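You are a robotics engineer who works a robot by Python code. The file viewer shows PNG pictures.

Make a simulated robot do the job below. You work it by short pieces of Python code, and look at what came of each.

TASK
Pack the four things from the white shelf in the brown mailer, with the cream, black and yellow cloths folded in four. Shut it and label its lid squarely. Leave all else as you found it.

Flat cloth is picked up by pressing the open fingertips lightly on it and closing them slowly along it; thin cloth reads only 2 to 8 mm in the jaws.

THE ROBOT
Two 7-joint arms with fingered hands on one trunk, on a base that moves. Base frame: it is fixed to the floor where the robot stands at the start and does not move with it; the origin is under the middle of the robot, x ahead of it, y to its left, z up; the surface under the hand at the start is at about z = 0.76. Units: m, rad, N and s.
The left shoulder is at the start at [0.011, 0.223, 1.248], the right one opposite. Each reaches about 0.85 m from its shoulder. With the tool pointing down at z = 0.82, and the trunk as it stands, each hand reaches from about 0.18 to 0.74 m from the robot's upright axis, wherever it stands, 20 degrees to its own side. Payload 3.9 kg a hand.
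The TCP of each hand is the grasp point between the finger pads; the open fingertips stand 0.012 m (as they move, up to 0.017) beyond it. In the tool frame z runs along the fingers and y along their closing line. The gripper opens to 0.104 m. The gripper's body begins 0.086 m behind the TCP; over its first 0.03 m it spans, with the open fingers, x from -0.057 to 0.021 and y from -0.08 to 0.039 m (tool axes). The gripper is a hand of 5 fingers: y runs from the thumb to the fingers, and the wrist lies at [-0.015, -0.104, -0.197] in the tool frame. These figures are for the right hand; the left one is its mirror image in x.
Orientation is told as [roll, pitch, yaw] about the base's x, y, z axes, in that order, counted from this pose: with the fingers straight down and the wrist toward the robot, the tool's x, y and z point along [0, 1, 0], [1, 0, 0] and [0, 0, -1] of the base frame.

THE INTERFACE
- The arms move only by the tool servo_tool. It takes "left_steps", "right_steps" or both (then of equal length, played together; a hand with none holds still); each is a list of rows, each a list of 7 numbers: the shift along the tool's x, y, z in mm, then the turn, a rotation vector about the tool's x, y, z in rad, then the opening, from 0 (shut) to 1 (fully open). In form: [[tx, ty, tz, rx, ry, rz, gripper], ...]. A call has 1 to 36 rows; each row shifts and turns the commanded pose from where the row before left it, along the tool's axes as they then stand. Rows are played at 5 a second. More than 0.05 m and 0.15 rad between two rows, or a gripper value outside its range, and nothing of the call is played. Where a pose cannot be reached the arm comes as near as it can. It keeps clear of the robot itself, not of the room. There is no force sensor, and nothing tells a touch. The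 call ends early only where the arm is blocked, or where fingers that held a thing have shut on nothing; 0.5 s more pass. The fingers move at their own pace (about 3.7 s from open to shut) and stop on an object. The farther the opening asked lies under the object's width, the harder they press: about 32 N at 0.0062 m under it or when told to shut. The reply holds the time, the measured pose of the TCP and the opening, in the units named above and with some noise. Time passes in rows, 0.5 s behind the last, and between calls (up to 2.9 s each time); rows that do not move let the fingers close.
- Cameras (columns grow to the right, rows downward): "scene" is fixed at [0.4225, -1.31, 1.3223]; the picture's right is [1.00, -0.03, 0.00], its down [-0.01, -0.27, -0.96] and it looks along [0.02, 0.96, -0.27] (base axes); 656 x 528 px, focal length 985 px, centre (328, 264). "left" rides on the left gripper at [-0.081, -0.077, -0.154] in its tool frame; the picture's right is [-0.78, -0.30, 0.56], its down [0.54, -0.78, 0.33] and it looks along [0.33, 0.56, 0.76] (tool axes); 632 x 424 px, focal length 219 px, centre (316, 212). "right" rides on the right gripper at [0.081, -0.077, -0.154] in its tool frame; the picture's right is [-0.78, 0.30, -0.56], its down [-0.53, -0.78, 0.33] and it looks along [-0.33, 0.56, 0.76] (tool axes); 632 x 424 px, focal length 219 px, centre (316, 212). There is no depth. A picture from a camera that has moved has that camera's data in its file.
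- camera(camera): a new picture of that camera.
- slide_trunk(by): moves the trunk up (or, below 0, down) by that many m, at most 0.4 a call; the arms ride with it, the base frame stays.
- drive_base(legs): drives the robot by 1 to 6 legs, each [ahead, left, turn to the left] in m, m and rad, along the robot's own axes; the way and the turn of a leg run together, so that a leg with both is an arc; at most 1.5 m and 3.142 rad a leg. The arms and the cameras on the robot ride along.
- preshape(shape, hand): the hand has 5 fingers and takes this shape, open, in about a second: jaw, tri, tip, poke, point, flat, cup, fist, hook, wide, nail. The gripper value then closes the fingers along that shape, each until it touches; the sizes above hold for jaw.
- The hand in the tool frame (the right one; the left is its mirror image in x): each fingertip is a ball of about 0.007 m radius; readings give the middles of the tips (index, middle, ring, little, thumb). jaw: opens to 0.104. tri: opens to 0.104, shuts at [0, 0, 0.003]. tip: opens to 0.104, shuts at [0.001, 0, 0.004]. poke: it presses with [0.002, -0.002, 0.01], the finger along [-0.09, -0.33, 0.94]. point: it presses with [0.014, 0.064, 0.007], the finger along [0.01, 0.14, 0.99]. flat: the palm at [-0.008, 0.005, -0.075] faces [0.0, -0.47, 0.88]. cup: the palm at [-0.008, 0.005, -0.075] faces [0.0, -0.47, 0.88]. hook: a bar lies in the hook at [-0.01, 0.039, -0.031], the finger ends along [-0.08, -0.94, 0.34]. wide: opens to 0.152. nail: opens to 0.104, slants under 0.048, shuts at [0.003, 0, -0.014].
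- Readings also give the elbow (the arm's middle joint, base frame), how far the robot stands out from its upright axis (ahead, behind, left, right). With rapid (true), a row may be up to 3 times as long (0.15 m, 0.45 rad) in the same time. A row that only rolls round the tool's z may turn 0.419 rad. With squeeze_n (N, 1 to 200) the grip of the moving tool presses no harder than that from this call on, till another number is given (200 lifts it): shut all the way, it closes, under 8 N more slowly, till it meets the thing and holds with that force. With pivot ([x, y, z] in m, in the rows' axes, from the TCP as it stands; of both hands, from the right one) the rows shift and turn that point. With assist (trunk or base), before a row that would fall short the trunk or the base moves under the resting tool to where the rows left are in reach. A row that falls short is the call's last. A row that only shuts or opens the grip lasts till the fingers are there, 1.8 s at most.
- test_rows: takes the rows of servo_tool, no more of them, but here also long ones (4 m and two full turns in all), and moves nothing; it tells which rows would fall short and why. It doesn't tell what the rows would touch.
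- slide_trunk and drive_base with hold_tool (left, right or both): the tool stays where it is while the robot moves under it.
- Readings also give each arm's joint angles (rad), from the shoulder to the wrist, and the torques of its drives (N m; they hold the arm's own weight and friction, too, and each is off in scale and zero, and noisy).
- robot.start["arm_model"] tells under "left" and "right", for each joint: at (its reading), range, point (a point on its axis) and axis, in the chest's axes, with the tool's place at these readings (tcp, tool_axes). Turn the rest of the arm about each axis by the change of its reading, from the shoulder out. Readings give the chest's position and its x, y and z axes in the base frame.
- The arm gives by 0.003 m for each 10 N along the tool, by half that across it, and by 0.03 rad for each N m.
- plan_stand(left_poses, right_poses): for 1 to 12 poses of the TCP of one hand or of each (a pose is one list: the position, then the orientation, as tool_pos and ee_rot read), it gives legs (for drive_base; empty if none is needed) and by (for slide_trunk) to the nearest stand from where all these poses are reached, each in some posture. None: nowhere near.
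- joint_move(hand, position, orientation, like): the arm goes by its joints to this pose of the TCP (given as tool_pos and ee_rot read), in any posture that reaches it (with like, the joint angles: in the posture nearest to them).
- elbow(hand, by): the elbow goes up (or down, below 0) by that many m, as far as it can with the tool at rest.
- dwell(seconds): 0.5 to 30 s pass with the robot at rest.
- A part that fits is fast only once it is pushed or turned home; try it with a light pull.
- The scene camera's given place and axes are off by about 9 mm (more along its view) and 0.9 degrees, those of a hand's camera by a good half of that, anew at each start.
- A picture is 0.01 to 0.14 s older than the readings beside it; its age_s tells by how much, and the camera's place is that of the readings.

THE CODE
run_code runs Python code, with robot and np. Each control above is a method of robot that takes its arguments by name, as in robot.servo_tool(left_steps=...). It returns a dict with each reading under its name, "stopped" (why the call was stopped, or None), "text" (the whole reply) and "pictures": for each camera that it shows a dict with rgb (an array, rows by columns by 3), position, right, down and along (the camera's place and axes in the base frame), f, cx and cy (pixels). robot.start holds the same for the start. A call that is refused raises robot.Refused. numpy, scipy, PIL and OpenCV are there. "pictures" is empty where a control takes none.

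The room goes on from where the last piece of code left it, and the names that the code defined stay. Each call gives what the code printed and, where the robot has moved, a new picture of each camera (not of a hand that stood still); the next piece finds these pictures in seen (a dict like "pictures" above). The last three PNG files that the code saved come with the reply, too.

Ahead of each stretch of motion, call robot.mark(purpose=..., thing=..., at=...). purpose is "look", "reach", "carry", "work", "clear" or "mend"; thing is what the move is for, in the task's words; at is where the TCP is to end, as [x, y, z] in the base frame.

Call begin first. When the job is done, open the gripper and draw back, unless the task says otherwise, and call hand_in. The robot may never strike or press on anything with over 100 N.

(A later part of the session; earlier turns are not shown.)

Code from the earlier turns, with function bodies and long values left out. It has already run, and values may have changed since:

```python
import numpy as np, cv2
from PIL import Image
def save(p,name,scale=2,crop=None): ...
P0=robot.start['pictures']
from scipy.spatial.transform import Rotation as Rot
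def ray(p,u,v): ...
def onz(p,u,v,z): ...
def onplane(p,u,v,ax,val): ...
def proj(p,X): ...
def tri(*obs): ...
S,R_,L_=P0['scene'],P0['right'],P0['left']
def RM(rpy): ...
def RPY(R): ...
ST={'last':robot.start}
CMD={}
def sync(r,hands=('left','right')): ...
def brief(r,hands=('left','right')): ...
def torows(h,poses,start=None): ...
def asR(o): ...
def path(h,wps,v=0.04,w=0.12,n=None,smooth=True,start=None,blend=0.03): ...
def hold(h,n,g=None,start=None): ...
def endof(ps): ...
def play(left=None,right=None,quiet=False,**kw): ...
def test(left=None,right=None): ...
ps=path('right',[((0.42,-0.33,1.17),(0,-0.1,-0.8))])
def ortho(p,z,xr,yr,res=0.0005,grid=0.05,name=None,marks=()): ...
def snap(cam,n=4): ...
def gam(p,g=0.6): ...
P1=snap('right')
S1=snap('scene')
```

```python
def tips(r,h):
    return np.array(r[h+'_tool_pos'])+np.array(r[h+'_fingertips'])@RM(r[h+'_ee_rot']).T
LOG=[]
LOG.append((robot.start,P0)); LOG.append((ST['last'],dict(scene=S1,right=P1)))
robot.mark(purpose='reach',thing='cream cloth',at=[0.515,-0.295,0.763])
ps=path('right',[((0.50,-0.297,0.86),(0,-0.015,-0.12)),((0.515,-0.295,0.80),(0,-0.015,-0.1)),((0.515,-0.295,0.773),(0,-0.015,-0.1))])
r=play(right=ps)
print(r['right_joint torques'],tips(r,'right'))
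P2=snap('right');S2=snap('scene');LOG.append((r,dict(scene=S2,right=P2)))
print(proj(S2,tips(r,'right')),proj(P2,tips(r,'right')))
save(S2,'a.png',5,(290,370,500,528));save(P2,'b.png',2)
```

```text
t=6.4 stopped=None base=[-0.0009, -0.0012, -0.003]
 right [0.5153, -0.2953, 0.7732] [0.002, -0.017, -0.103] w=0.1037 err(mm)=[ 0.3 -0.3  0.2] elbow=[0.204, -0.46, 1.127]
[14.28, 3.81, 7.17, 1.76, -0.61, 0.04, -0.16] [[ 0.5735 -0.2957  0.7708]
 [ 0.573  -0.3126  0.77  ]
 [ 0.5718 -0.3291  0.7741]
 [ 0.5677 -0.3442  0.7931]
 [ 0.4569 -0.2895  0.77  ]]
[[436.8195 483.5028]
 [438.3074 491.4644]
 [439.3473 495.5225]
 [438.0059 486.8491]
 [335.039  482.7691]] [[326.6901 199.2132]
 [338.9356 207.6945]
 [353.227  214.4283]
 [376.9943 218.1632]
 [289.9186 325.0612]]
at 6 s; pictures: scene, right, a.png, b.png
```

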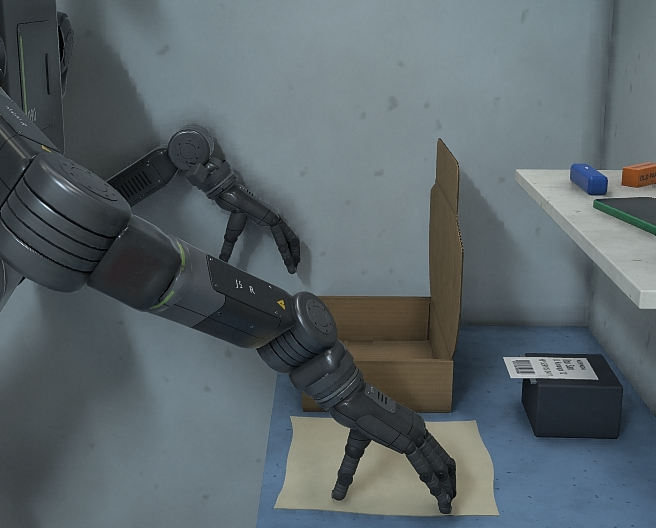

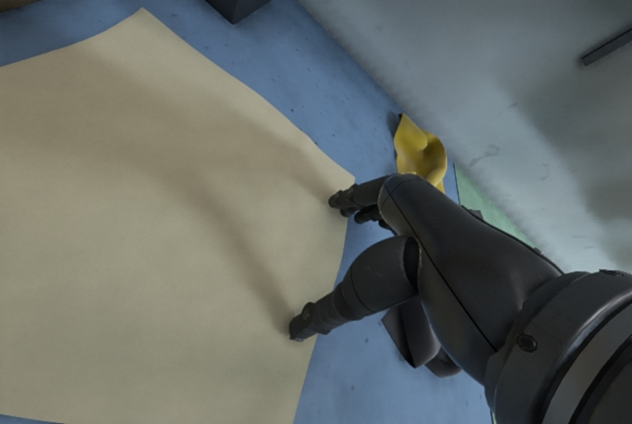

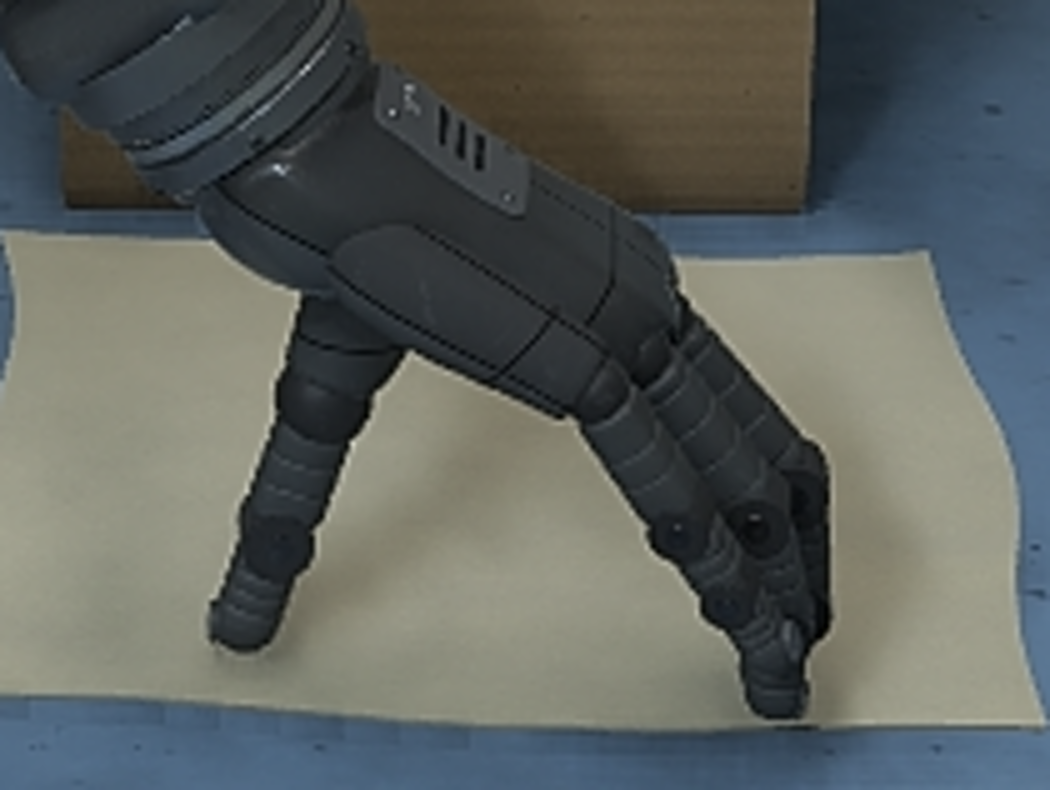

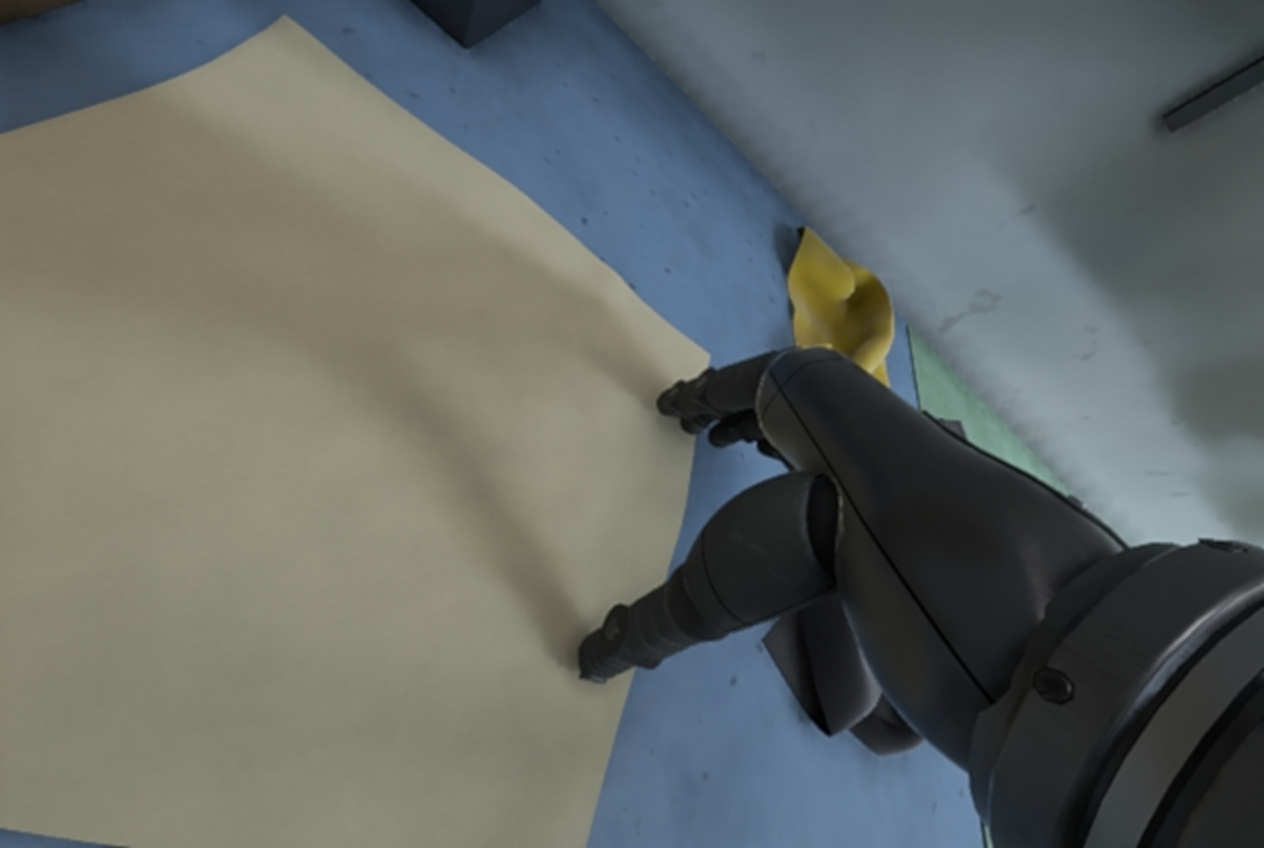

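```python
def tiles(items,name,half=14,sc=9,cols=6,g=0.6):
    ims=[]
    for lab,p,(u,v) in items:
        im=(255*(p['rgb']/255.)**g).astype(np.uint8)
        u0,v0=int(round(u))-half,int(round(v))-half
        pad=cv2.copyMakeBorder(im,200,200,200,200,cv2.BORDER_CONSTANT)
        c=cv2.resize(pad[v0+200:v0+200+2*half,u0+200:u0+200+2*half],None,fx=sc,fy=sc,interpolation=cv2.INTER_CUBIC)
        x,y=int((u-u0)*sc),int((v-v0)*sc)
        cv2.drawMarker(c,(x,y),(255,0,0),cv2.MARKER_CROSS,10,1)
        cv2.putText(c,'%s %.1f,%.1f'%(lab,u,v),(3,12),0,0.42,(0,255,0),1)
        c[:,-1]=255;c[-1]=255
        ims.append(c)
    while len(ims)%cols: ims.append(np.zeros_like(ims[0]))
    Image.fromarray(np.vstack([np.hstack(ims[i:i+cols]) for i in range(0,len(ims),cols)])).save(name)
it=[]
for k,(r_,pp) in enumerate(LOG):
    for h in ('left','right'):
        if h=='left' and k>0: continue
        uv=proj(pp['scene'],tips(r_,h))
        for j in (2,4): it.append(('%d%s%d'%(k,h[0],j),pp['scene'],uv[j]+np.array([4,11])))
for h,p_ in (('right',P2),('left',L_)):
    uv=proj(p_,tips(LOG[2][0] if h=='right' else robot.start,h))
    for j in (0,4): it.append((h+str(j),p_,uv[j]))
tiles(it,'a.png')
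it=[('FL',S1,(291,416)),('BL',S1,(476,420)),('FR',S1,(275,508)),('BR',S1,(499,515)),('FL',R_,(209,310)),('BL',R_,(291,185)),('FR',R_,(342,378)),('BR',P1,(182,215)),('FR',P1,(202,327)),('BL',P1,(2,231)),('BL',P2,(143,8)),('BR',P2,(355,177)),
('disp',S1,(535,437)),('disp',P2,(234,23)),('bFRt',S1,(303,358.5)),('bFRt',R_,(215,287)),('bFRb',S1,(303,411)),('bFRb',L_,(595,58)),('bFLt',S1,(307,296)),('bFLt',L_,(324,188)),('tab',S1,(284,324)),('tab',L_,(316,261)),('bBRt',S1,(452,360)),('bBRt',R_,(289,167)),
('inBL',S1,(428,340)),('inBL',R_,(108,68)),('inBL',L_,(316,124)),('inBR',R_,(270,184)),('inBR',L_,(459,9)),('shelf',S1,(641,291)),('shelf',P1,(336,113)),('yel',P1,(192.5,141)),('yel',P2,(402,113)),('blk',P1,(226,267)),('blk',P2,(381,320)),('blk',R_,(382.5,330.5))]
tiles(it,'b.png',half=10,sc=11,g=0.7)
```

```text
at 6 s; pictures: a.png, b.png
```

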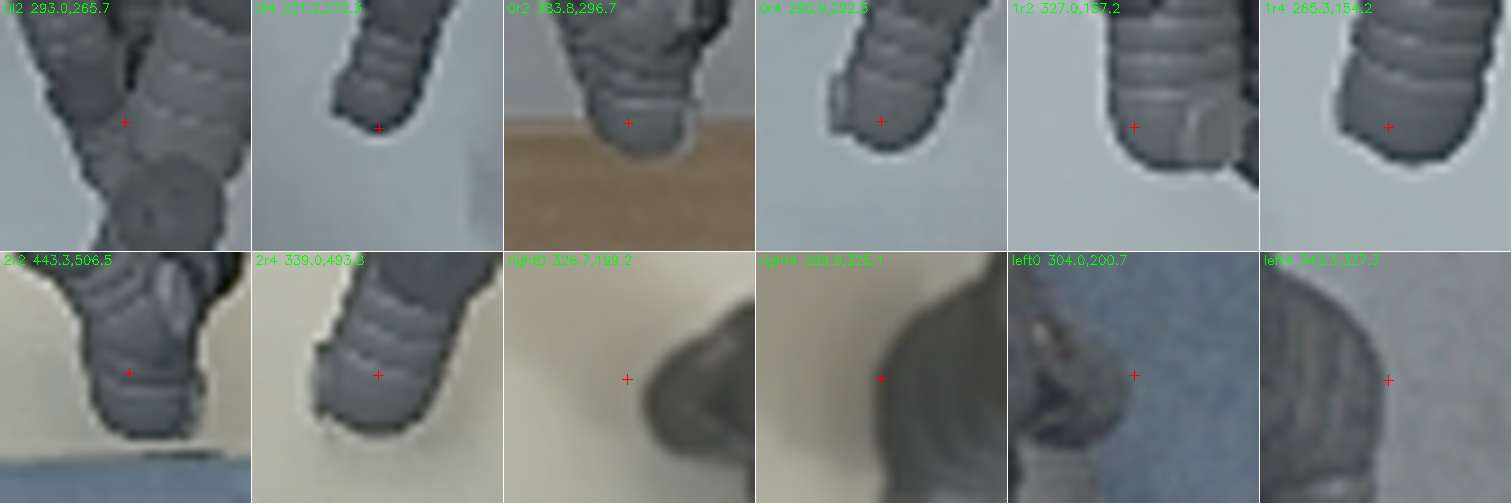

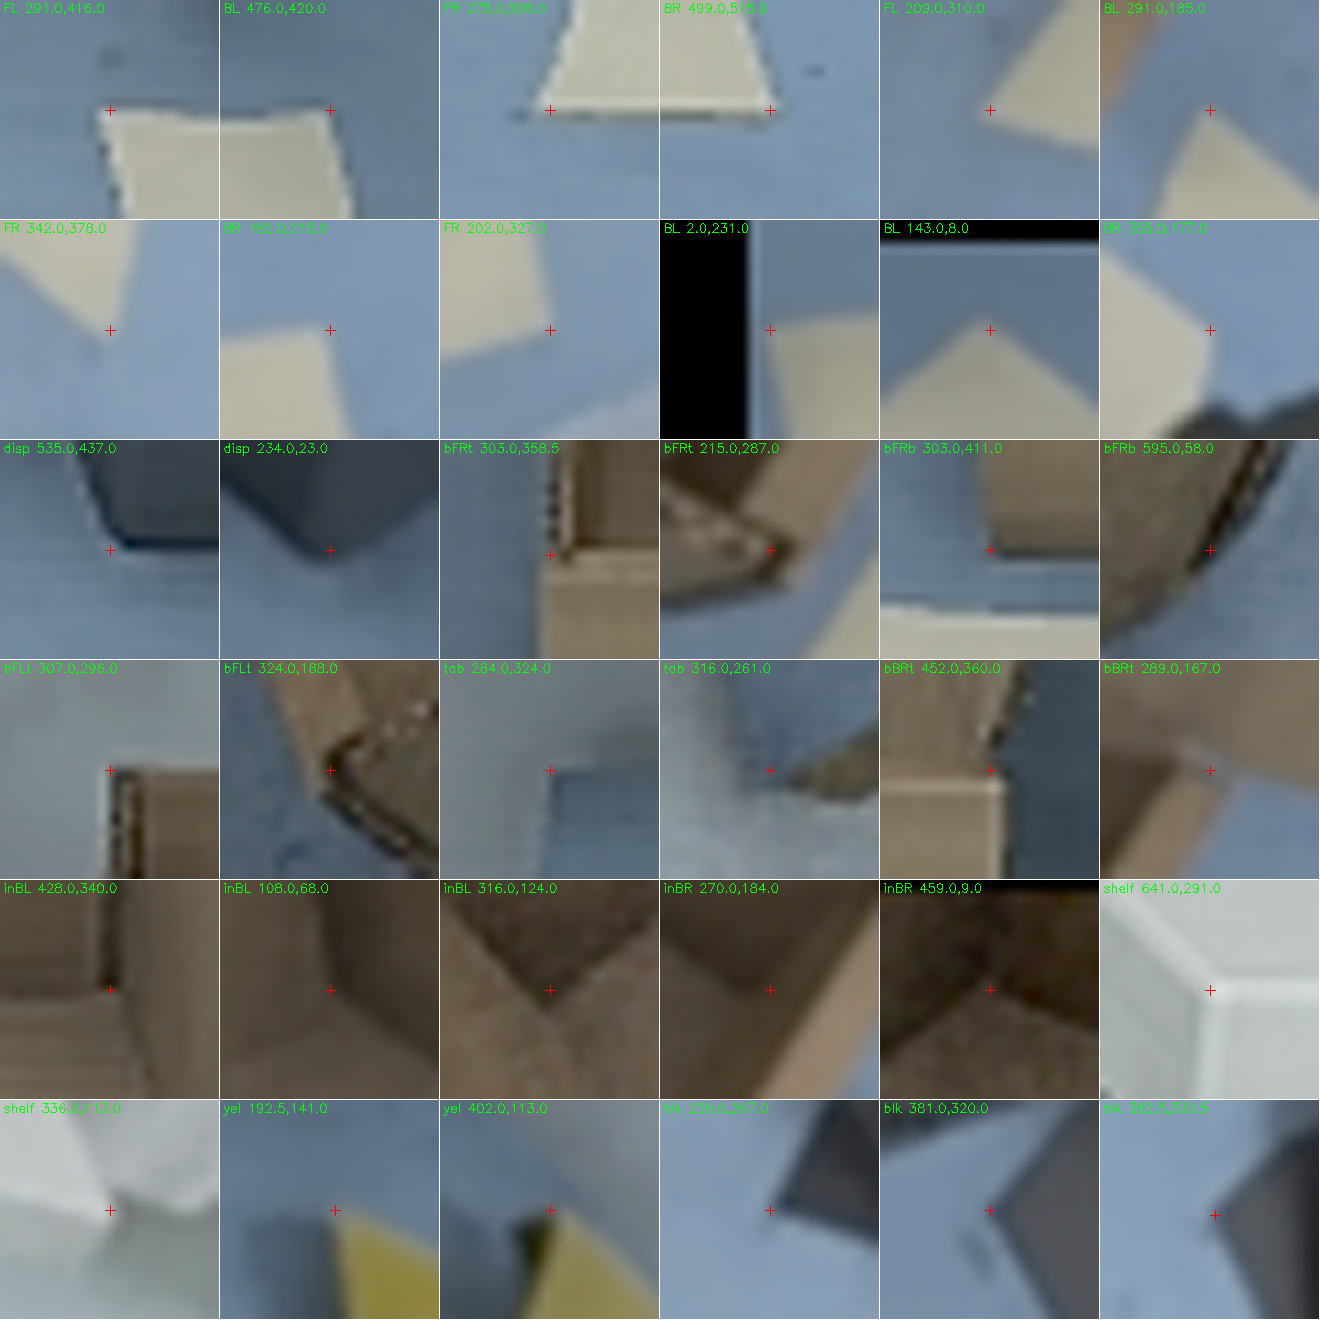

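```python
from scipy.optimize import least_squares
CAL={c:np.zeros(6) for c in ('scene','left','right')}
def camof(p): return 'scene' if p['f']>500 else p.get('cam')
for p_,c_ in ((R_,'right'),(P1,'right'),(P2,'right'),(L_,'left')): p_['cam']=c_
_snap0=snap
def snap(cam,n=4):
    p=_snap0(cam,n); p['cam']=cam; return p
def fix(p,cal=None):
    c=(cal or CAL)[camof(p)]
    A=np.array([p['right'],p['down'],p['along']],float).T
    U,_,Vt=np.linalg.svd(A);A=U@Vt
    q=dict(p); q['position']=np.array(p['position'])+A@c[:3]; B=A@Rot.from_rotvec(c[3:]).as_matrix()
    q['right'],q['down'],q['along']=B.T; return q
OBS={
'FL':[(S1,290,416.2),(R_,208,310.8)],
'BL':[(S1,475.7,420.3),(R_,291,184.7),(P1,1.8,230.5),(P2,142.4,6.8)],
'FR':[(S1,273.8,508.4),(R_,342.2,379.5),(P1,202.2,327)],
'BR':[(S1,499.6,515.3),(P1,181.5,214.6),(P2,355.5,177.3)],
'disp':[(S1,535.5,437),(P2,233.5,24.2)],
'bFRt':[(S1,302.4,359.5),(R_,217,290)],
'bFRb':[(S1,303,411.5),(L_,594,60)],
'bFLt':[(S1,307,296),(L_,323,190)],
'tab':[(S1,284,324),(L_,315,263)],
'bBRt':[(S1,453.3,361),(R_,291,168.5)],
'inBL':[(S1,428.5,340.5),(R_,108,68),(L_,316,125.5)],
'inBR':[(R_,269.5,185),(L_,459,8.5)],
'shelf':[(S1,641,291),(P1,336,113.5)],
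'yel':[(P1,192.5,140.5),(P2,402.8,112.8)],
'blk':[(P1,226,267.2),(P2,381,320),(R_,382.5,330.2)]}
KNOWN=[(S,tips(robot.start,'left')[4],221.2,268.8,2),(S,tips(robot.start,'right')[2],385,294.8,2),(S,tips(robot.start,'right')[4],291.4,290,2),(S1,tips(LOG[1][0],'right')[4],268,151.8,2),(S2,tips(LOG[2][0],'right')[2],444.5,507.8,2),(S2,tips(LOG[2][0],'right')[4],339,494.3,2)]
SAMEZ=[['FL','BL','FR','BR','tab','bFRb','disp'],['bFRt','bFLt','bBRt']]
def BA(verbose=True):
    names=list(OBS); X0=[tri(*[(fix(p),u,v) for p,u,v in OBS[n]])[0] for n in names]
    def unpack(x): return {c:x[6*i:6*i+6] for i,c in enumerate(('scene','left','right'))},dict(zip(names,x[18:].reshape(-1,3)))
    def res(x):
        cal,X=unpack(x); o=[]; cache={}
        def fx(p):
            if id(p) not in cache: cache[id(p)]=fix(p,cal)
            return cache[id(p)]
        for n in names:
            for p,u,v in OBS[n]: o+=list((proj(fx(p),X[n])-[u,v])/0.6)
        for p,Xk,u,v,s in KNOWN: o+=list((proj(fx(p),Xk)-[u,v])/s)
        for g in SAMEZ:
            z=np.array([X[n][2] for n in g]); o+=list((z-z.mean())/0.0015)
        for n,z,s in KZ: o.append((X[n][2]-z)/s)
        o+=list(cal['scene']/np.array([.006,.006,.01,.01,.01,.01]))
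        for c in ('left','right'): o+=list(cal[c]/np.array([.003,.003,.005,.006,.006,.006]))
        return np.array(o)
    s=least_squares(res,np.r_[CAL['scene'],CAL['left'],CAL['right'],np.ravel(X0)],loss='soft_l1',x_scale=0.01)
    cal,X=unpack(s.x); CAL.update(cal)
    if verbose:
        print(CAL)
        for n in names: print(n,X[n],[np.round(proj(fix(p),X[n])-[u,v],1).tolist() for p,u,v in OBS[n]])
        for p,Xk,u,v,s_ in KNOWN: print(np.round(proj(fix(p),Xk)-[u,v],1),end=' ')
    return X
KZ=[]
X=BA()
print(proj(fix(P2),tips(LOG[2][0],'right')),proj(fix(L_),tips(robot.start,'left')))
```

```text
{'scene': array([-0.004 ,  0.0003,  0.0043,  0.0098, -0.0021, -0.0061]), 'left': array([ 0.0045, -0.0007, -0.004 ,  0.0021,  0.006 ,  0.0025]), 'right': array([-0.0051, -0.0013, -0.0015,  0.0044, -0.0038, -0.014 ])}
FL [ 0.3972 -0.0584  0.7625] [[0.0, 0.1], [-0.0, 0.0]]
BL [ 0.6493 -0.0771  0.7634] [[0.0, 0.2], [-0.1, 0.0], [-0.1, 0.1], [0.0, -0.0]]
FR [ 0.3823 -0.3075  0.7617] [[-0.2, -0.0], [0.2, -0.1], [-0.2, -0.2]]
BR [ 0.6346 -0.3259  0.7618] [[0.1, -0.1], [-0.1, 0.3], [0.1, 0.1]]
disp [ 0.72   -0.1265  0.7625] [[0.2, -0.3], [-0.2, 0.3]]
bFRt [ 0.4144 -0.0429  0.8392] [[0.1, 0.1], [-0.1, 0.1]]
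bFRb [ 0.4149 -0.0394  0.7613] [[-0.0, -0.1], [0.0, -0.0]]
bFLt [0.421  0.2538 0.8384] [[0.0, -0.1], [0.0, 0.0]]
tab [0.3805 0.3368 0.7615] [[-0.1, -0.2], [0.0, -0.1]]
bBRt [ 0.6194 -0.0482  0.8382] [[-0.5, 0.3], [0.4, -0.8]]
inBL [0.6231 0.2375 0.7657] [[0.1, -0.1], [-0.0, 0.1], [-0.1, 0.0]]
inBR [ 0.6242 -0.0425  0.7568] [[-0.0, -0.2], [0.1, 0.1]]
shelf [ 0.6801 -0.5759  1.0986] [[-0.0, 0.0], [0.0, -0.1]]
yel [ 0.8404 -0.3979  0.7742] [[0.4, 0.1], [-0.2, -0.3]]
blk [ 0.4861 -0.3881  0.7593] [[-0.2, -0.4], [0.0, 0.1], [-0.1, 0.0]]
[0.2 1.2] [0.1 0.7] [0.4 0.7] [-0.3 -0. ] [-0.2 -0.7] [ 0.3 -0.7] [[332.6959 201.8038]
 [344.6023 210.353 ]
 [358.6731 217.2287]
 [382.5021 221.337 ]
 [296.5113 326.7764]] [[298.4912 202.1112]
 [287.0247 210.1839]
 [272.3774 216.6887]
 [249.5912 222.1743]
 [334.4492 325.8996]]
at 6 s; pictures: none, as the robot has not moved
```

```python
_snap1=snap
def look(cam,n=4): 
    raw=_snap1(cam,n); q=fix(raw); q['raw']=raw; return q
robot.mark(purpose='work',thing='cream cloth',at=[0.512,-0.36,0.7705])
r=play(right=path('right',[((0.515,-0.295,0.7705),)],n=2))
print(r['right_joint torques'],r['right_fingertips'],tips(r,'right'))
```

```text
t=7.4 stopped=None base=[-0.0009, -0.0012, -0.003]
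 right [0.5156, -0.2953, 0.7715] [0.002, -0.019, -0.103] w=0.1037 err(mm)=[ 0.6 -0.3  1. ] elbow=[0.204, -0.459, 1.126]
[14.09, 4.87, 6.69, 1.98, -0.5, 0.01, -0.17] [[0.0056, 0.0579, 0.0034], [-0.0113, 0.0591, 0.0042], [-0.0278, 0.0597, 0.0001], [-0.0432, 0.0575, -0.019], [-0.0002, -0.0587, 0.0022]] [[ 0.5738 -0.2957  0.7692]
 [ 0.5733 -0.3126  0.7684]
 [ 0.5721 -0.3291  0.7725]
 [ 0.568  -0.3442  0.7915]
 [ 0.4572 -0.2895  0.7682]]
at 7 s; pictures: scene
```

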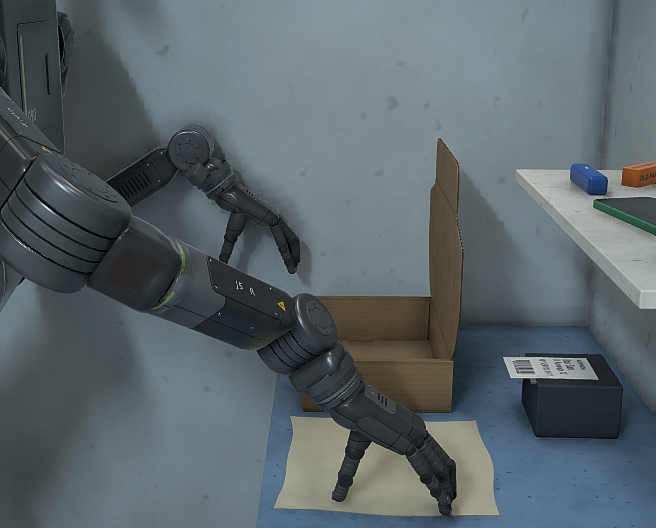

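```python
ps=path('right',[((0.515,-0.295,0.7695),)],n=1)
ps+=path('right',[((0.515,-0.360,0.7695),)],n=8,start=endof(ps))
r=play(right=ps)
print(r['right_joint torques'],r['right_fingertips'],tips(r,'right'))
P3=look('right');S3=look('scene')
ortho(P3,0.762,(0.33,0.72),(-0.55,-0.03),0.0006,name='a.png')
```

```text
t=9.7 stopped=None base=[-0.0009, -0.0012, -0.003]
 right [0.515, -0.3613, 0.7714] [0.002, -0.021, -0.103] w=0.1040 err(mm)=[ 0.  -1.3  1.9] elbow=[0.184, -0.48, 1.139]
[12.08, 6.01, 6.03, 1.1, -0.35, -0.02, -0.15] [[0.0056, 0.0579, 0.0034], [-0.0113, 0.0591, 0.0042], [-0.0278, 0.0597, 0.0001], [-0.0432, 0.0575, -0.019], [-0.0002, -0.0587, 0.0022]] [[ 0.5732 -0.3617  0.7692]
 [ 0.5727 -0.3786  0.7684]
 [ 0.5715 -0.3951  0.7725]
 [ 0.5673 -0.4102  0.7915]
 [ 0.4566 -0.3555  0.768 ]]
at 10 s; pictures: scene, right, a.png
```

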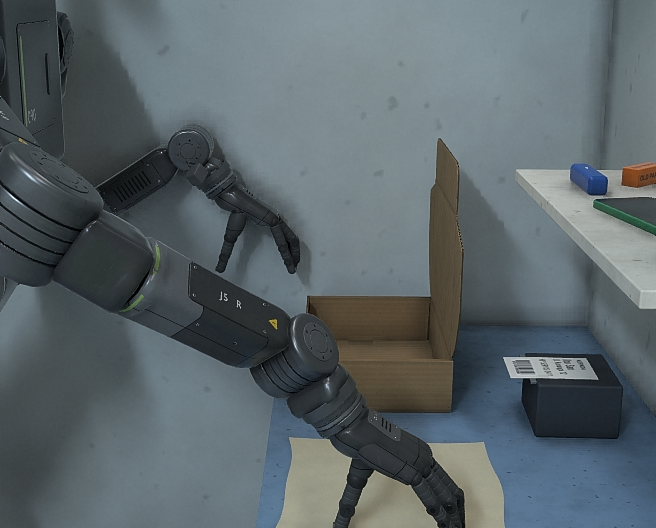

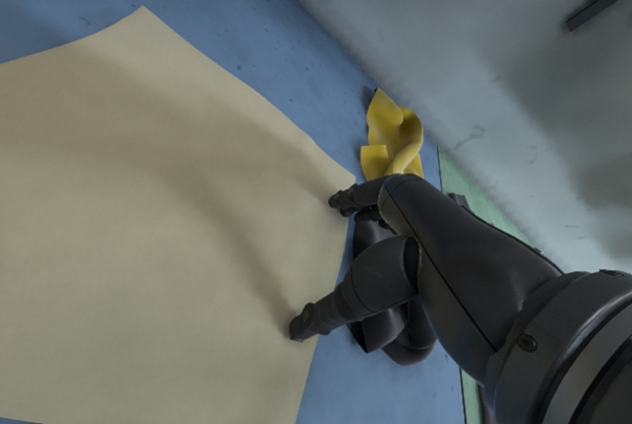

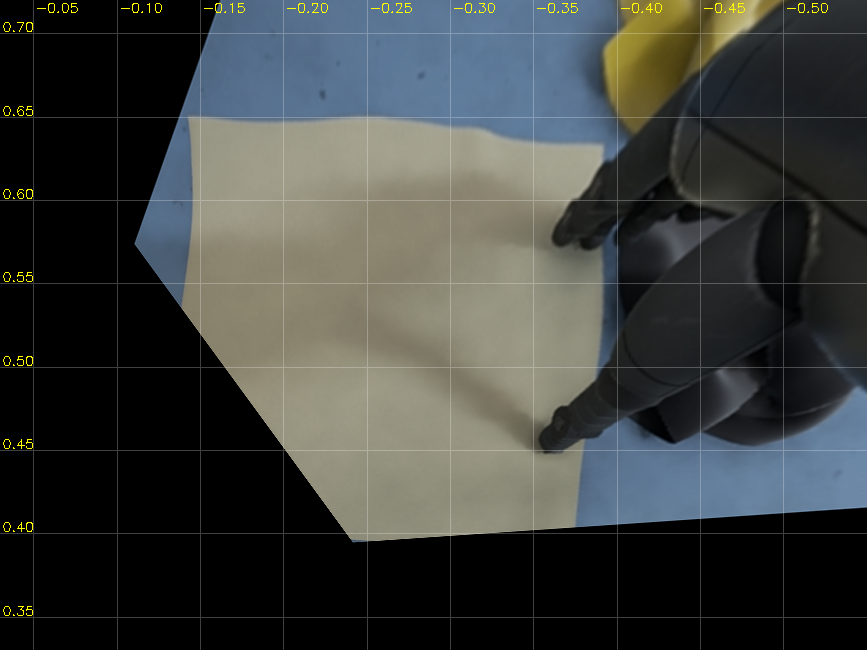

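```python
ZT=0.760
AM=robot.start['arm_model']
def fk(h,q,chest=None,joints=False):
    m=AM[h]; R=np.eye(3);t=np.zeros(3); pts=[]
    for i in range(7):
        a=np.array(m['axis'][i]);a=a/np.linalg.norm(a);p=np.array(m['point'][i])
        pts.append(R@p+t)
        Ri=Rot.from_rotvec(a*(q[i]-m['at'][i])).as_matrix()
        t=t+R@(p-Ri@p); R=R@Ri
    cp,cR=chest if chest is not None else chestof(ST['last'])
    P=cp+cR@(R@np.array(m['tcp'])+t); Q=cR@R@np.array(m['tool_axes']).T
    return (P,Q,[cp+cR@x for x in pts]) if joints else (P,Q)
def chestof(r): return np.array(r['chest position']),np.array(r['chest axes']).T
def chestat(x,y,th=0,z=1.248):
    Rz=Rot.from_euler('z',th).as_matrix(); return np.array([x,y,z])+Rz@np.array([-0.028,0,0]),Rz
def ik(h,p,o,chest=None,q0=None,margin=0.05):
    Q=asR(o); rg=np.array(AM[h]['range']); q0=np.array(q0 if q0 is not None else ST['last'][h+'_joint angles'])
    q0=np.clip(q0,rg[:,0]+margin+1e-3,rg[:,1]-margin-1e-3)
    def f(q):
        P,R=fk(h,q,chest); return np.r_[(P-p)*10,Rot.from_matrix(R.T@Q).as_rotvec()*2,(q-q0)*0.005]
    s=least_squares(f,q0,bounds=(rg[:,0]+margin,rg[:,1]-margin),max_nfev=60)
    P,R,J=fk(h,s.x,chest,True)
    return s.x,round(float(np.linalg.norm(P-p)*1000),1),round(float(Rot.from_matrix(R.T@Q).magnitude()),3),J[3]
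print(fk('right',r['right_joint angles'])[0],r['right_tool_pos'])
for bx,by in ((0.05,-0.22),(0.09,-0.22)):
    ch=chestat(bx,by); print(bx,by)
    for h,p,o in (('left',(0.62,-0.158,0.772),(0,0,-0.1)),('right',(0.605,-0.372,0.772),(0,0,0)),('left',(0.43,-0.145,0.78),(0,-0.6,-0.1)),('right',(0.42,-0.358,0.78),(0,-0.6,0)),('left',(0.38,-0.145,0.79),(0,-0.6,-0.1)),('left',(0.55,0.17,0.79),(0,0,0)),('right',(0.68,-0.42,0.775),(0,0,0)),('right',(0.6,-0.58,0.775),(0,0,-0.5))):
        print(h,p,ik(h,np.array(p),o,ch))
```

```text
[ 0.5145 -0.3618  0.7713] [0.515, -0.3613, 0.7714]
0.05 -0.22
left (0.62, -0.158, 0.772) (array([ 0.47  , -0.1482, -0.2335,  1.1463, -0.1465, -1.0018,  0.2059]), 0.0, 0.0, array([ 0.2259, -0.0504,  0.9692]))
right (0.605, -0.372, 0.772) (array([ 1.06  ,  0.5185, -1.6657,  1.3173,  0.505 , -0.8321,  1.3024]), 0.0, 0.0, array([ 0.3179, -0.5886,  1.1028]))
left (0.43, -0.145, 0.78) (array([-0.4532, -0.2629, -0.1373,  1.8177, -0.0815, -0.1504, -0.2272]), 0.0, 0.0, array([-0.0583, -0.0852,  0.9563]))
right (0.42, -0.358, 0.78) (array([ 0.5596,  0.7039, -1.7552,  1.8796, -0.813 , -1.3907,  1.9588]), 0.0, 0.0, array([ 0.1982, -0.6406,  1.024 ]))
left (0.38, -0.145, 0.79) (array([-0.6161, -0.2532, -0.1771,  1.9299, -0.0735, -0.1053, -0.2492]), 0.0, 0.0, array([-0.1046, -0.0829,  0.9792]))
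left (0.55, 0.17, 0.79) (array([ 0.2353,  0.3324,  0.1909,  1.4482,  0.424 , -1.1169, -0.2447]), 0.0, 0.0, array([0.1531, 0.1131, 0.9534]))
right (0.68, -0.42, 0.775) (array([ 1.1153,  0.4216, -1.6603,  0.9138,  0.8102, -0.6151,  0.9511]), 0.0, 0.0, array([ 0.337 , -0.5595,  1.1117]))
right (0.6, -0.58, 0.775) (array([ 1.0287,  0.8043, -1.6035,  1.287 ,  0.5466, -0.8707,  1.5034]), 0.0, 0.0, array([ 0.2687, -0.6657,  1.1231]))
0.09 -0.22
left (0.62, -0.158, 0.772) (array([ 0.3299, -0.1668, -0.2182,  1.3414, -0.1871, -1.0619,  0.1711]), 0.0, 0.0, array([ 0.225 , -0.0561,  0.95  ]))
right (0.605, -0.372, 0.772) (array([ 1.0183,  0.5938, -1.66  ,  1.4933,  0.4102, -0.9154,  1.3894]), 0.0, 0.0, array([ 0.3417, -0.6104,  1.0985]))
left (0.43, -0.145, 0.78) (array([-0.5754, -0.2521, -0.1634,  1.8798, -0.065 , -0.0938, -0.2493]), 0.0, 0.0, array([-0.0536, -0.0823,  0.9725]))
right (0.42, -0.358, 0.78) (array([ 0.4794,  0.7217, -1.7703,  1.9373, -0.8932, -1.4572,  1.9478]), 0.0, 0.0, array([ 0.2179, -0.6452,  1.0169]))
left (0.38, -0.145, 0.79) (array([-0.7375, -0.2364, -0.2019,  1.9726, -0.0524, -0.0289, -0.2739]), 0.0, 0.0, array([-0.097 , -0.0781,  1.0005]))
left (0.55, 0.17, 0.79) (array([ 0.1045,  0.3392,  0.2299,  1.5967,  0.4497, -1.1422, -0.2285]), 0.0, 0.0, array([0.1535, 0.1159, 0.945 ]))
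right (0.68, -0.42, 0.775) (array([ 1.1004,  0.539 , -1.6798,  1.1653,  0.6493, -0.6932,  1.1434]), 0.0, 0.0, array([ 0.3607, -0.5947,  1.1144]))
right (0.6, -0.58, 0.775) (array([ 0.9866,  0.9005, -1.6027,  1.4649,  0.4651, -0.9253,  1.5951]), 0.0, 0.0, array([ 0.2845, -0.6879,  1.1269]))
at 10 s; pictures: none, as the robot has not moved
```

```python
robot.mark(purpose='reach',thing='cream cloth',at=[0.595,-0.372,0.81])
ps=path('right',[((0.525,-0.362,0.805),None,1.0),((0.595,-0.372,0.81),(0,-0.01,-0.03),0.32)],n=12,blend=0.02)
r=play(right=ps)
print(r['right_fingertips'])
r=robot.drive_base(legs=[[0.05,-0.26,0.0]],hold_tool='right'); ST['last']=r
print(r['text']); sync(r)
```

```text
t=12.8 stopped=None base=[-0.0009, -0.0012, -0.003]
 right [0.5951, -0.3729, 0.8106] [0.0, -0.01, -0.03] w=0.0315 err(mm)=[ 0.1 -0.9  0.6] elbow=[0.234, -0.447, 1.16]
[[0.0064, 0.0209, 0.0041], [-0.0113, 0.0214, 0.0038], [-0.0267, 0.0241, 0.0002], [-0.0415, 0.0265, -0.0121], [0.0003, -0.0199, 0.0018]]
time: 18.5
left_tool_pos: [0.3873, 0.0166, 0.8793]
left_ee_rot: [0.0, 0.0, 0.0]
left_gripper_width: 0.1035
left_shape: jaw
left_fingertips: [[-0.0053, 0.0578, 0.0027], [0.0116, 0.0598, 0.0045], [0.0283, 0.0604, -0.0004], [0.0436, 0.0563, -0.0188], [-0.0002, -0.0589, 0.0024]]
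left_joint angles: [-0.192, 0.201, 0.164, 2.325, 0.258, -1.497, 0.021]
left_joint torques: [3.18, 3.35, 1.13, 5.03, 0.0, 0.88, 0.09]
left_elbow: [0.018, 0.033, 0.93]
right_tool_pos: [0.5946, -0.3711, 0.8106]
right_ee_rot: [0.0, -0.01, -0.03]
right_gripper_width: 0.034
right_shape: jaw
right_fingertips: [[0.0059, 0.0239, 0.0034], [-0.0119, 0.0243, 0.004], [-0.0267, 0.0241, 0.0002], [-0.0415, 0.0265, -0.0121], [-0.0004, -0.0251, 0.0033]]
right_joint angles: [1.15, 0.485, -1.705, 1.445, 0.517, -0.99, 1.415]
right_joint torques: [16.97, 0.52, 7.25, 2.24, -0.71, 0.04, -0.14]
right_elbow: [0.333, -0.617, 1.122]
trunk travel left (down, up): [-0.361, 0.03]
robot x, y, heading: [0.0486, -0.2576, -0.006]
stands out: [0.61, 0.33, 0.35, 0.43]
chest position: [0.0215, -0.2593, 1.2471]
chest axes: [[1.0, 0.0007, -0.0046], [-0.0007, 1.0, 0.0005], [0.0046, -0.0005, 1.0]]
at 19 s; pictures: scene, right, left
```

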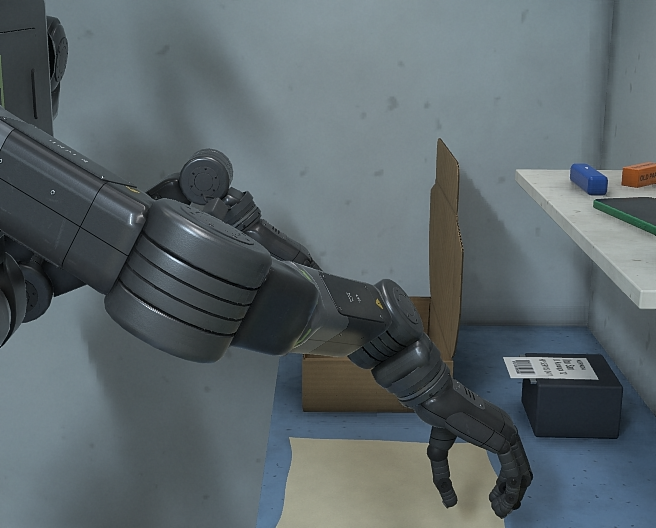

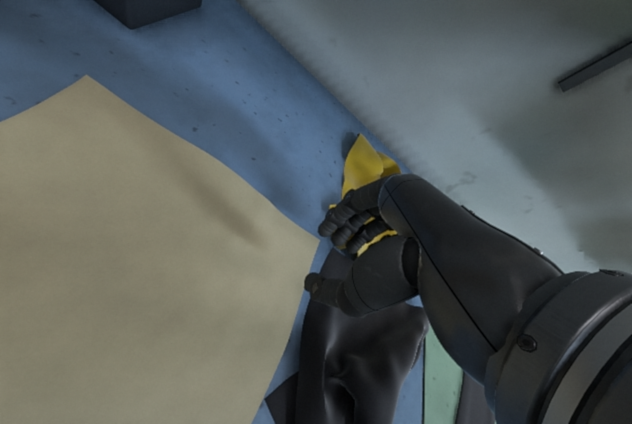

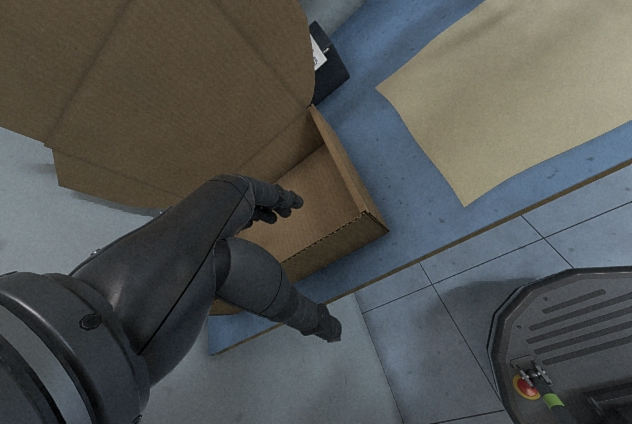

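```python
P4=look('right');L4=look('left');S4=look('scene')
def corner(p,u,v,win=4):
    g=cv2.cvtColor(p['rgb'],cv2.COLOR_RGB2GRAY).astype(np.float32)
    c=cv2.cornerSubPix(g,np.array([[[u-0.5,v-0.5]]],np.float32),(win,win),(-1,-1),(3,40,0.01))[0,0]+0.5
    return float(c[0]),float(c[1])
it=[('BL',P4,corner(P4,87,75)),('BR',P4,corner(P4,319,240)),('BL',L4,corner(L4,376,88)),('FL',L4,corner(L4,466,206)),('FL',S4,corner(S4,290,437)),('disp',P4,(130,29)),('bFRb',L4,(388,231)),('bFRt',L4,(366,210)),('bBRt',L4,(313,105)),('tab',L4,(209,353)),('yel',P4,(361,133)),('blk',P4,(264,400)),('disp',L4,(350,77)),('inBR',L4,(324,144))]
tiles(it,'a.png',half=10,sc=11,g=0.7)
for n,p,uv in it[:5]: print(n,onz(p,*uv,0.7615))
```

```text
BL [ 0.6503 -0.1418  0.7615]
BR [ 0.6376 -0.3901  0.7615]
BL [ 0.6514 -0.1401  0.7615]
FL [ 0.3964 -0.121   0.7615]
FL [ 0.3967 -0.1218  0.7615]
at 19 s; pictures: a.png
```

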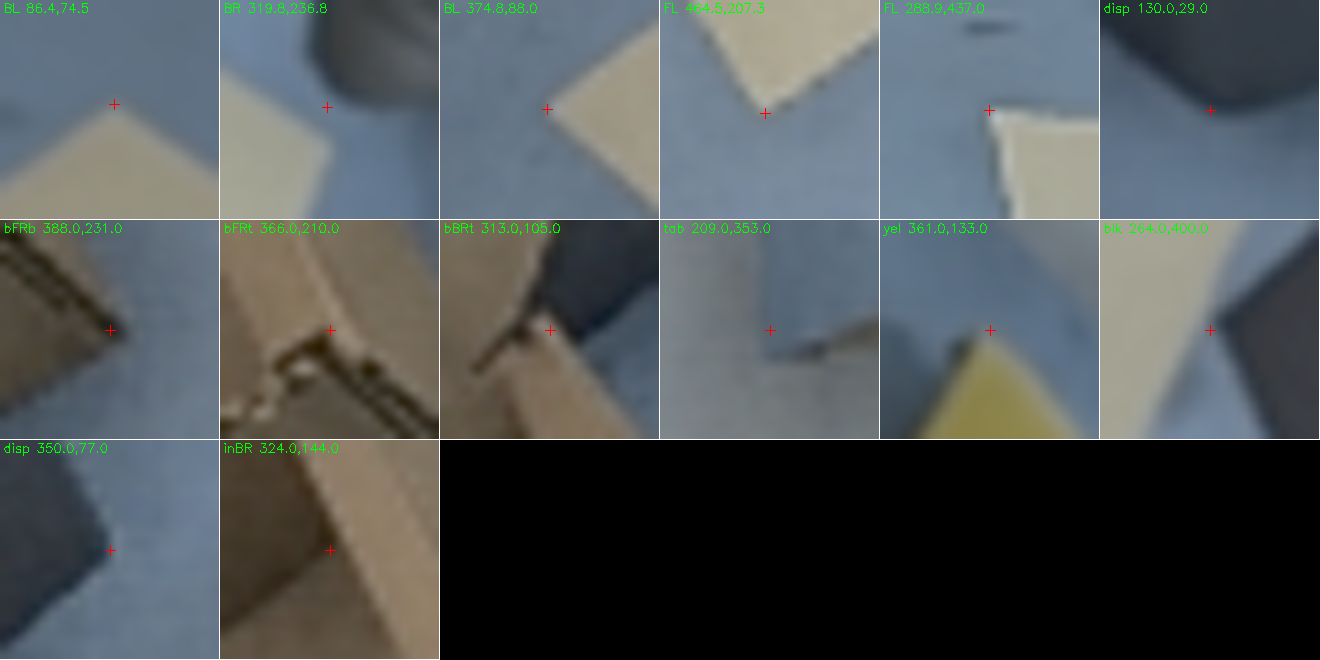

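```python
OBS['BL2']=[(P4['raw'],86.4,74.7),(L4['raw'],375,88)]
OBS['FL2']=[(L4['raw'],464.5,207.3),(S4['raw'],289,437)]
OBS['disp']+=[(P4['raw'],130.5,29.3),(L4['raw'],350,77)]
OBS['bFRb']+=[(L4['raw'],389.5,231.5)]; OBS['bBRt']+=[(L4['raw'],312.3,103.5)]; OBS['tab']+=[(L4['raw'],208.3,355.5)]
OBS['yel']+=[(P4['raw'],360.3,133)]; OBS['blk']+=[(P4['raw'],264.5,399.3)]
SAMEZ[0]+=['BL2','FL2']; KZ=[(n,0.761,0.001) for n in ('FL','BL','FR','BR')]
X=BA()
Rf=fix(R_)
for nm,uv in dict(lidtopR=(384,52),flapA=(402,124),flapB=(365,157),flapB2=(345,165),flapC=(320,170),hingeR=(289,167)).items():
    print(nm,onplane(Rf,*uv,0,0.62))
CMD['right']['g']=0.32
pl=path('left',[((0.46,-0.14,0.885),(0,0,-0.08),0.7),((0.55,-0.165,0.80),None,0.45),((0.612,-0.163,0.786),(0,-0.005,-0.07),0.32)],n=16,blend=0.025)
pl+=path('left',[((0.6155,-0.163,0.776),),((0.6155,-0.163,0.770),)],n=3,start=endof(pl))
pr=hold('right',12)+path('right',[((0.6015,-0.371,0.786),(0,-0.005,-0.04))],n=4)
pr+=path('right',[((0.6015,-0.371,0.770),)],n=3,start=endof(pr))
t=test(pl,pr)
```

```text
{'scene': array([-0.0038, -0.0007,  0.0049,  0.0084, -0.0027, -0.0064]), 'left': array([ 0.007 , -0.0015, -0.0041, -0.0016,  0.0045,  0.0009]), 'right': array([-0.0068, -0.0017, -0.0013,  0.0032, -0.0037, -0.016 ])}
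FL [ 0.3966 -0.0576  0.7612] [[0.0, 0.1], [-0.1, -0.0]]
BL [ 0.6491 -0.0758  0.7619] [[0.0, 0.4], [-0.2, -0.1], [-0.2, 0.1], [0.1, 0.1]]
FR [ 0.382  -0.3068  0.7609] [[-0.2, -0.0], [0.1, -0.2], [-0.1, -0.1]]
BR [ 0.6345 -0.3247  0.7608] [[0.1, -0.1], [-0.2, 0.2], [0.2, 0.1]]
disp [ 0.7201 -0.1246  0.7609] [[0.3, -0.3], [-0.4, -0.1], [-0.0, 0.1], [1.0, -0.2]]
bFRt [ 0.4139 -0.042   0.8381] [[0.2, 0.1], [-0.1, 0.1]]
bFRb [ 0.4144 -0.04    0.7606] [[0.0, -0.1], [0.1, 0.1], [-0.1, -0.1]]
bFLt [0.4201 0.2523 0.8374] [[-0.0, 0.0], [-0.0, -0.0]]
tab [0.38   0.3354 0.7603] [[0.1, -0.0], [-0.2, -0.5], [0.1, 0.6]]
bBRt [ 0.6192 -0.0468  0.8371] [[-0.4, 0.1], [0.4, -1.1], [0.2, 0.1]]
inBL [0.6221 0.2378 0.7646] [[-0.1, -0.2], [0.3, 0.2], [-0.6, 0.3]]
inBR [ 0.6223 -0.0415  0.7568] [[0.0, 0.0], [-0.0, -0.0]]
shelf [ 0.6804 -0.5737  1.098 ] [[-0.1, 0.1], [0.1, -0.3]]
yel [ 0.8392 -0.3955  0.7732] [[0.1, 0.3], [-0.4, -0.3], [0.3, 0.1]]
blk [ 0.4857 -0.3871  0.7587] [[-0.1, -0.3], [0.3, 0.5], [-0.2, 0.0], [-0.1, -0.2]]
BL2 [ 0.6494 -0.141   0.7606] [[-0.0, -0.1], [0.1, -0.0]]
FL2 [ 0.396  -0.1226  0.761 ] [[-0.1, -0.2], [-0.3, 0.1]]
[0.6 0.5] [0.5 0.2] [0.8 0.2] [ 0.1 -0.5] [ 0.2 -1. ] [ 0.6 -1.1] lidtopR [ 0.62   -0.0331  1.035 ]
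flapA [ 0.62   -0.0997  1.0044]
flapB [ 0.62   -0.1066  0.942 ]
flapB2 [ 0.62   -0.0988  0.9102]
flapC [ 0.62   -0.0809  0.8716]
hingeR [ 0.62   -0.0437  0.8336]
every row is in reach
left fingertips at the last pose, as now bent (base frame): [[0.672, -0.173, 0.768], [0.675, -0.156, 0.767], [0.677, -0.139, 0.771], [0.675, -0.124, 0.79], [0.556, -0.159, 0.768]]
right fingertips at the last pose, as now bent (base frame): [[0.626, -0.366, 0.767], [0.625, -0.383, 0.767], [0.624, -0.399, 0.771], [0.626, -0.414, 0.783], [0.577, -0.37, 0.767]]
at 19 s; pictures: scene
```

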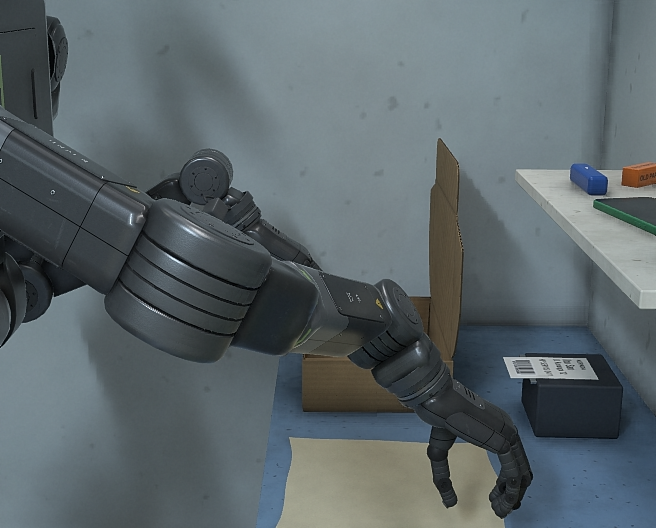

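```python
robot.mark(purpose='reach',thing='cream cloth',at=[0.6155,-0.163,0.770])
r=play(pl,pr)
print(tips(r,'left'),tips(r,'right'))
```

```text
t=22.7 stopped=None base=[0.0486, -0.2574, -0.006]
 left [0.616, -0.1627, 0.7724] [-0.003, -0.005, -0.075] w=0.0344 err(mm)=[0.5 0.3 2.4] elbow=[0.245, 0.006, 0.979]
 right [0.6016, -0.37, 0.7726] [0.0, -0.007, -0.037] w=0.0347 err(mm)=[0.1 1.  2.6] elbow=[0.33, -0.599, 1.102]
[[ 0.6385 -0.1705  0.7689]
 [ 0.6395 -0.1526  0.7692]
 [ 0.6421 -0.1376  0.7729]
 [ 0.6455 -0.122   0.7849]
 [ 0.5916 -0.1607  0.7701]] [[ 0.6257 -0.365   0.7694]
 [ 0.6255 -0.3828  0.7688]
 [ 0.6247 -0.3976  0.7726]
 [ 0.6265 -0.4124  0.7849]
 [ 0.5765 -0.3704  0.7695]]
at 23 s; pictures: scene, right, left
```

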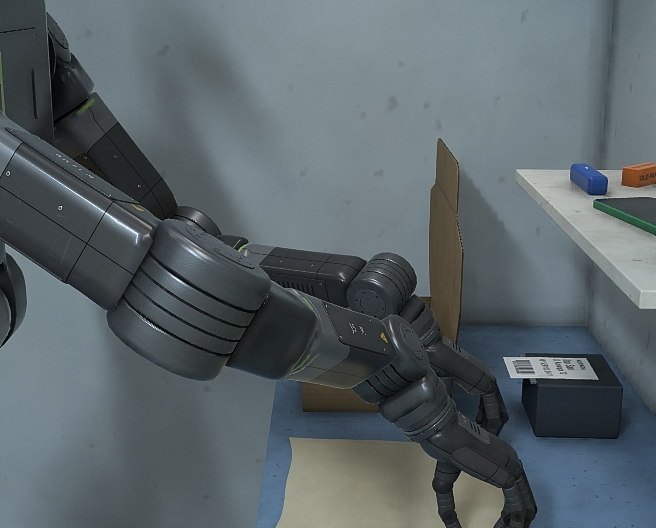

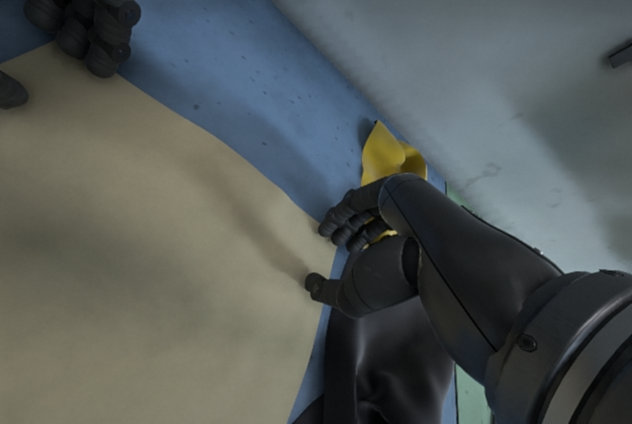

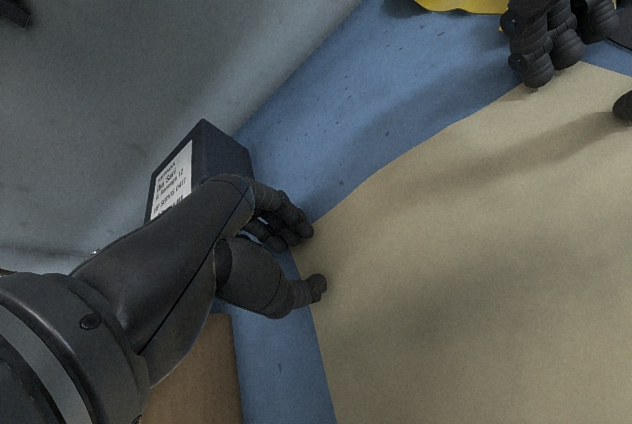

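```python
robot.mark(purpose='work',thing='cream cloth',at=[0.6155,-0.163,0.770])
def closing(h,p=None,o=None,step=0.04,extra=2,start=None):
    c=start or CMD[h]; R=c['R'] if o is None else asR(o); p0=c['p']; p=p0 if p is None else np.array(p,float)
    n=int(np.ceil(c['g']/step-1e-6)); gs=np.linspace(c['g'],0,n+1)[1:]
    return [(p0+(p-p0)*(i+1)/n,R,float(g)) for i,g in enumerate(gs)]+[(p,R,0.0)]*extra
r=play(closing('left',o=(0,-0.028,-0.07)),closing('right',o=(0,-0.015,-0.04)))
print(tips(r,'left'),tips(r,'right'))
Pa=look('right');La=look('left')
save(gam(Pa),'a.png',5,(230,170,400,330));save(gam(La),'b.png',5,(232,170,402,330));save(gam(La),'c.png',6,(480,0,632,150))
```

```text
t=26.6 stopped=None base=[0.0486, -0.2574, -0.006]
 left [0.6163, -0.163, 0.7723] [-0.003, -0.03, -0.071] w=0.0032 err(mm)=[0.8 0.  2.3] elbow=[0.241, 0.007, 0.977]
 right [0.6027, -0.3708, 0.7722] [0.002, -0.017, -0.038] w=0.0038 err(mm)=[1.2 0.2 2.2] elbow=[0.33, -0.6, 1.101]
[[ 0.6277 -0.1708  0.7689]
 [ 0.6226 -0.1528  0.7707]
 [ 0.6221 -0.1369  0.7722]
 [ 0.6264 -0.1205  0.7847]
 [ 0.6181 -0.1653  0.7728]] [[ 0.6145 -0.367   0.7685]
 [ 0.6108 -0.3816  0.7691]
 [ 0.607  -0.3983  0.7718]
 [ 0.6077 -0.4144  0.7845]
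 [ 0.6051 -0.3714  0.7737]]
at 27 s; pictures: scene, right, left, a.png, b.png, c.png
```

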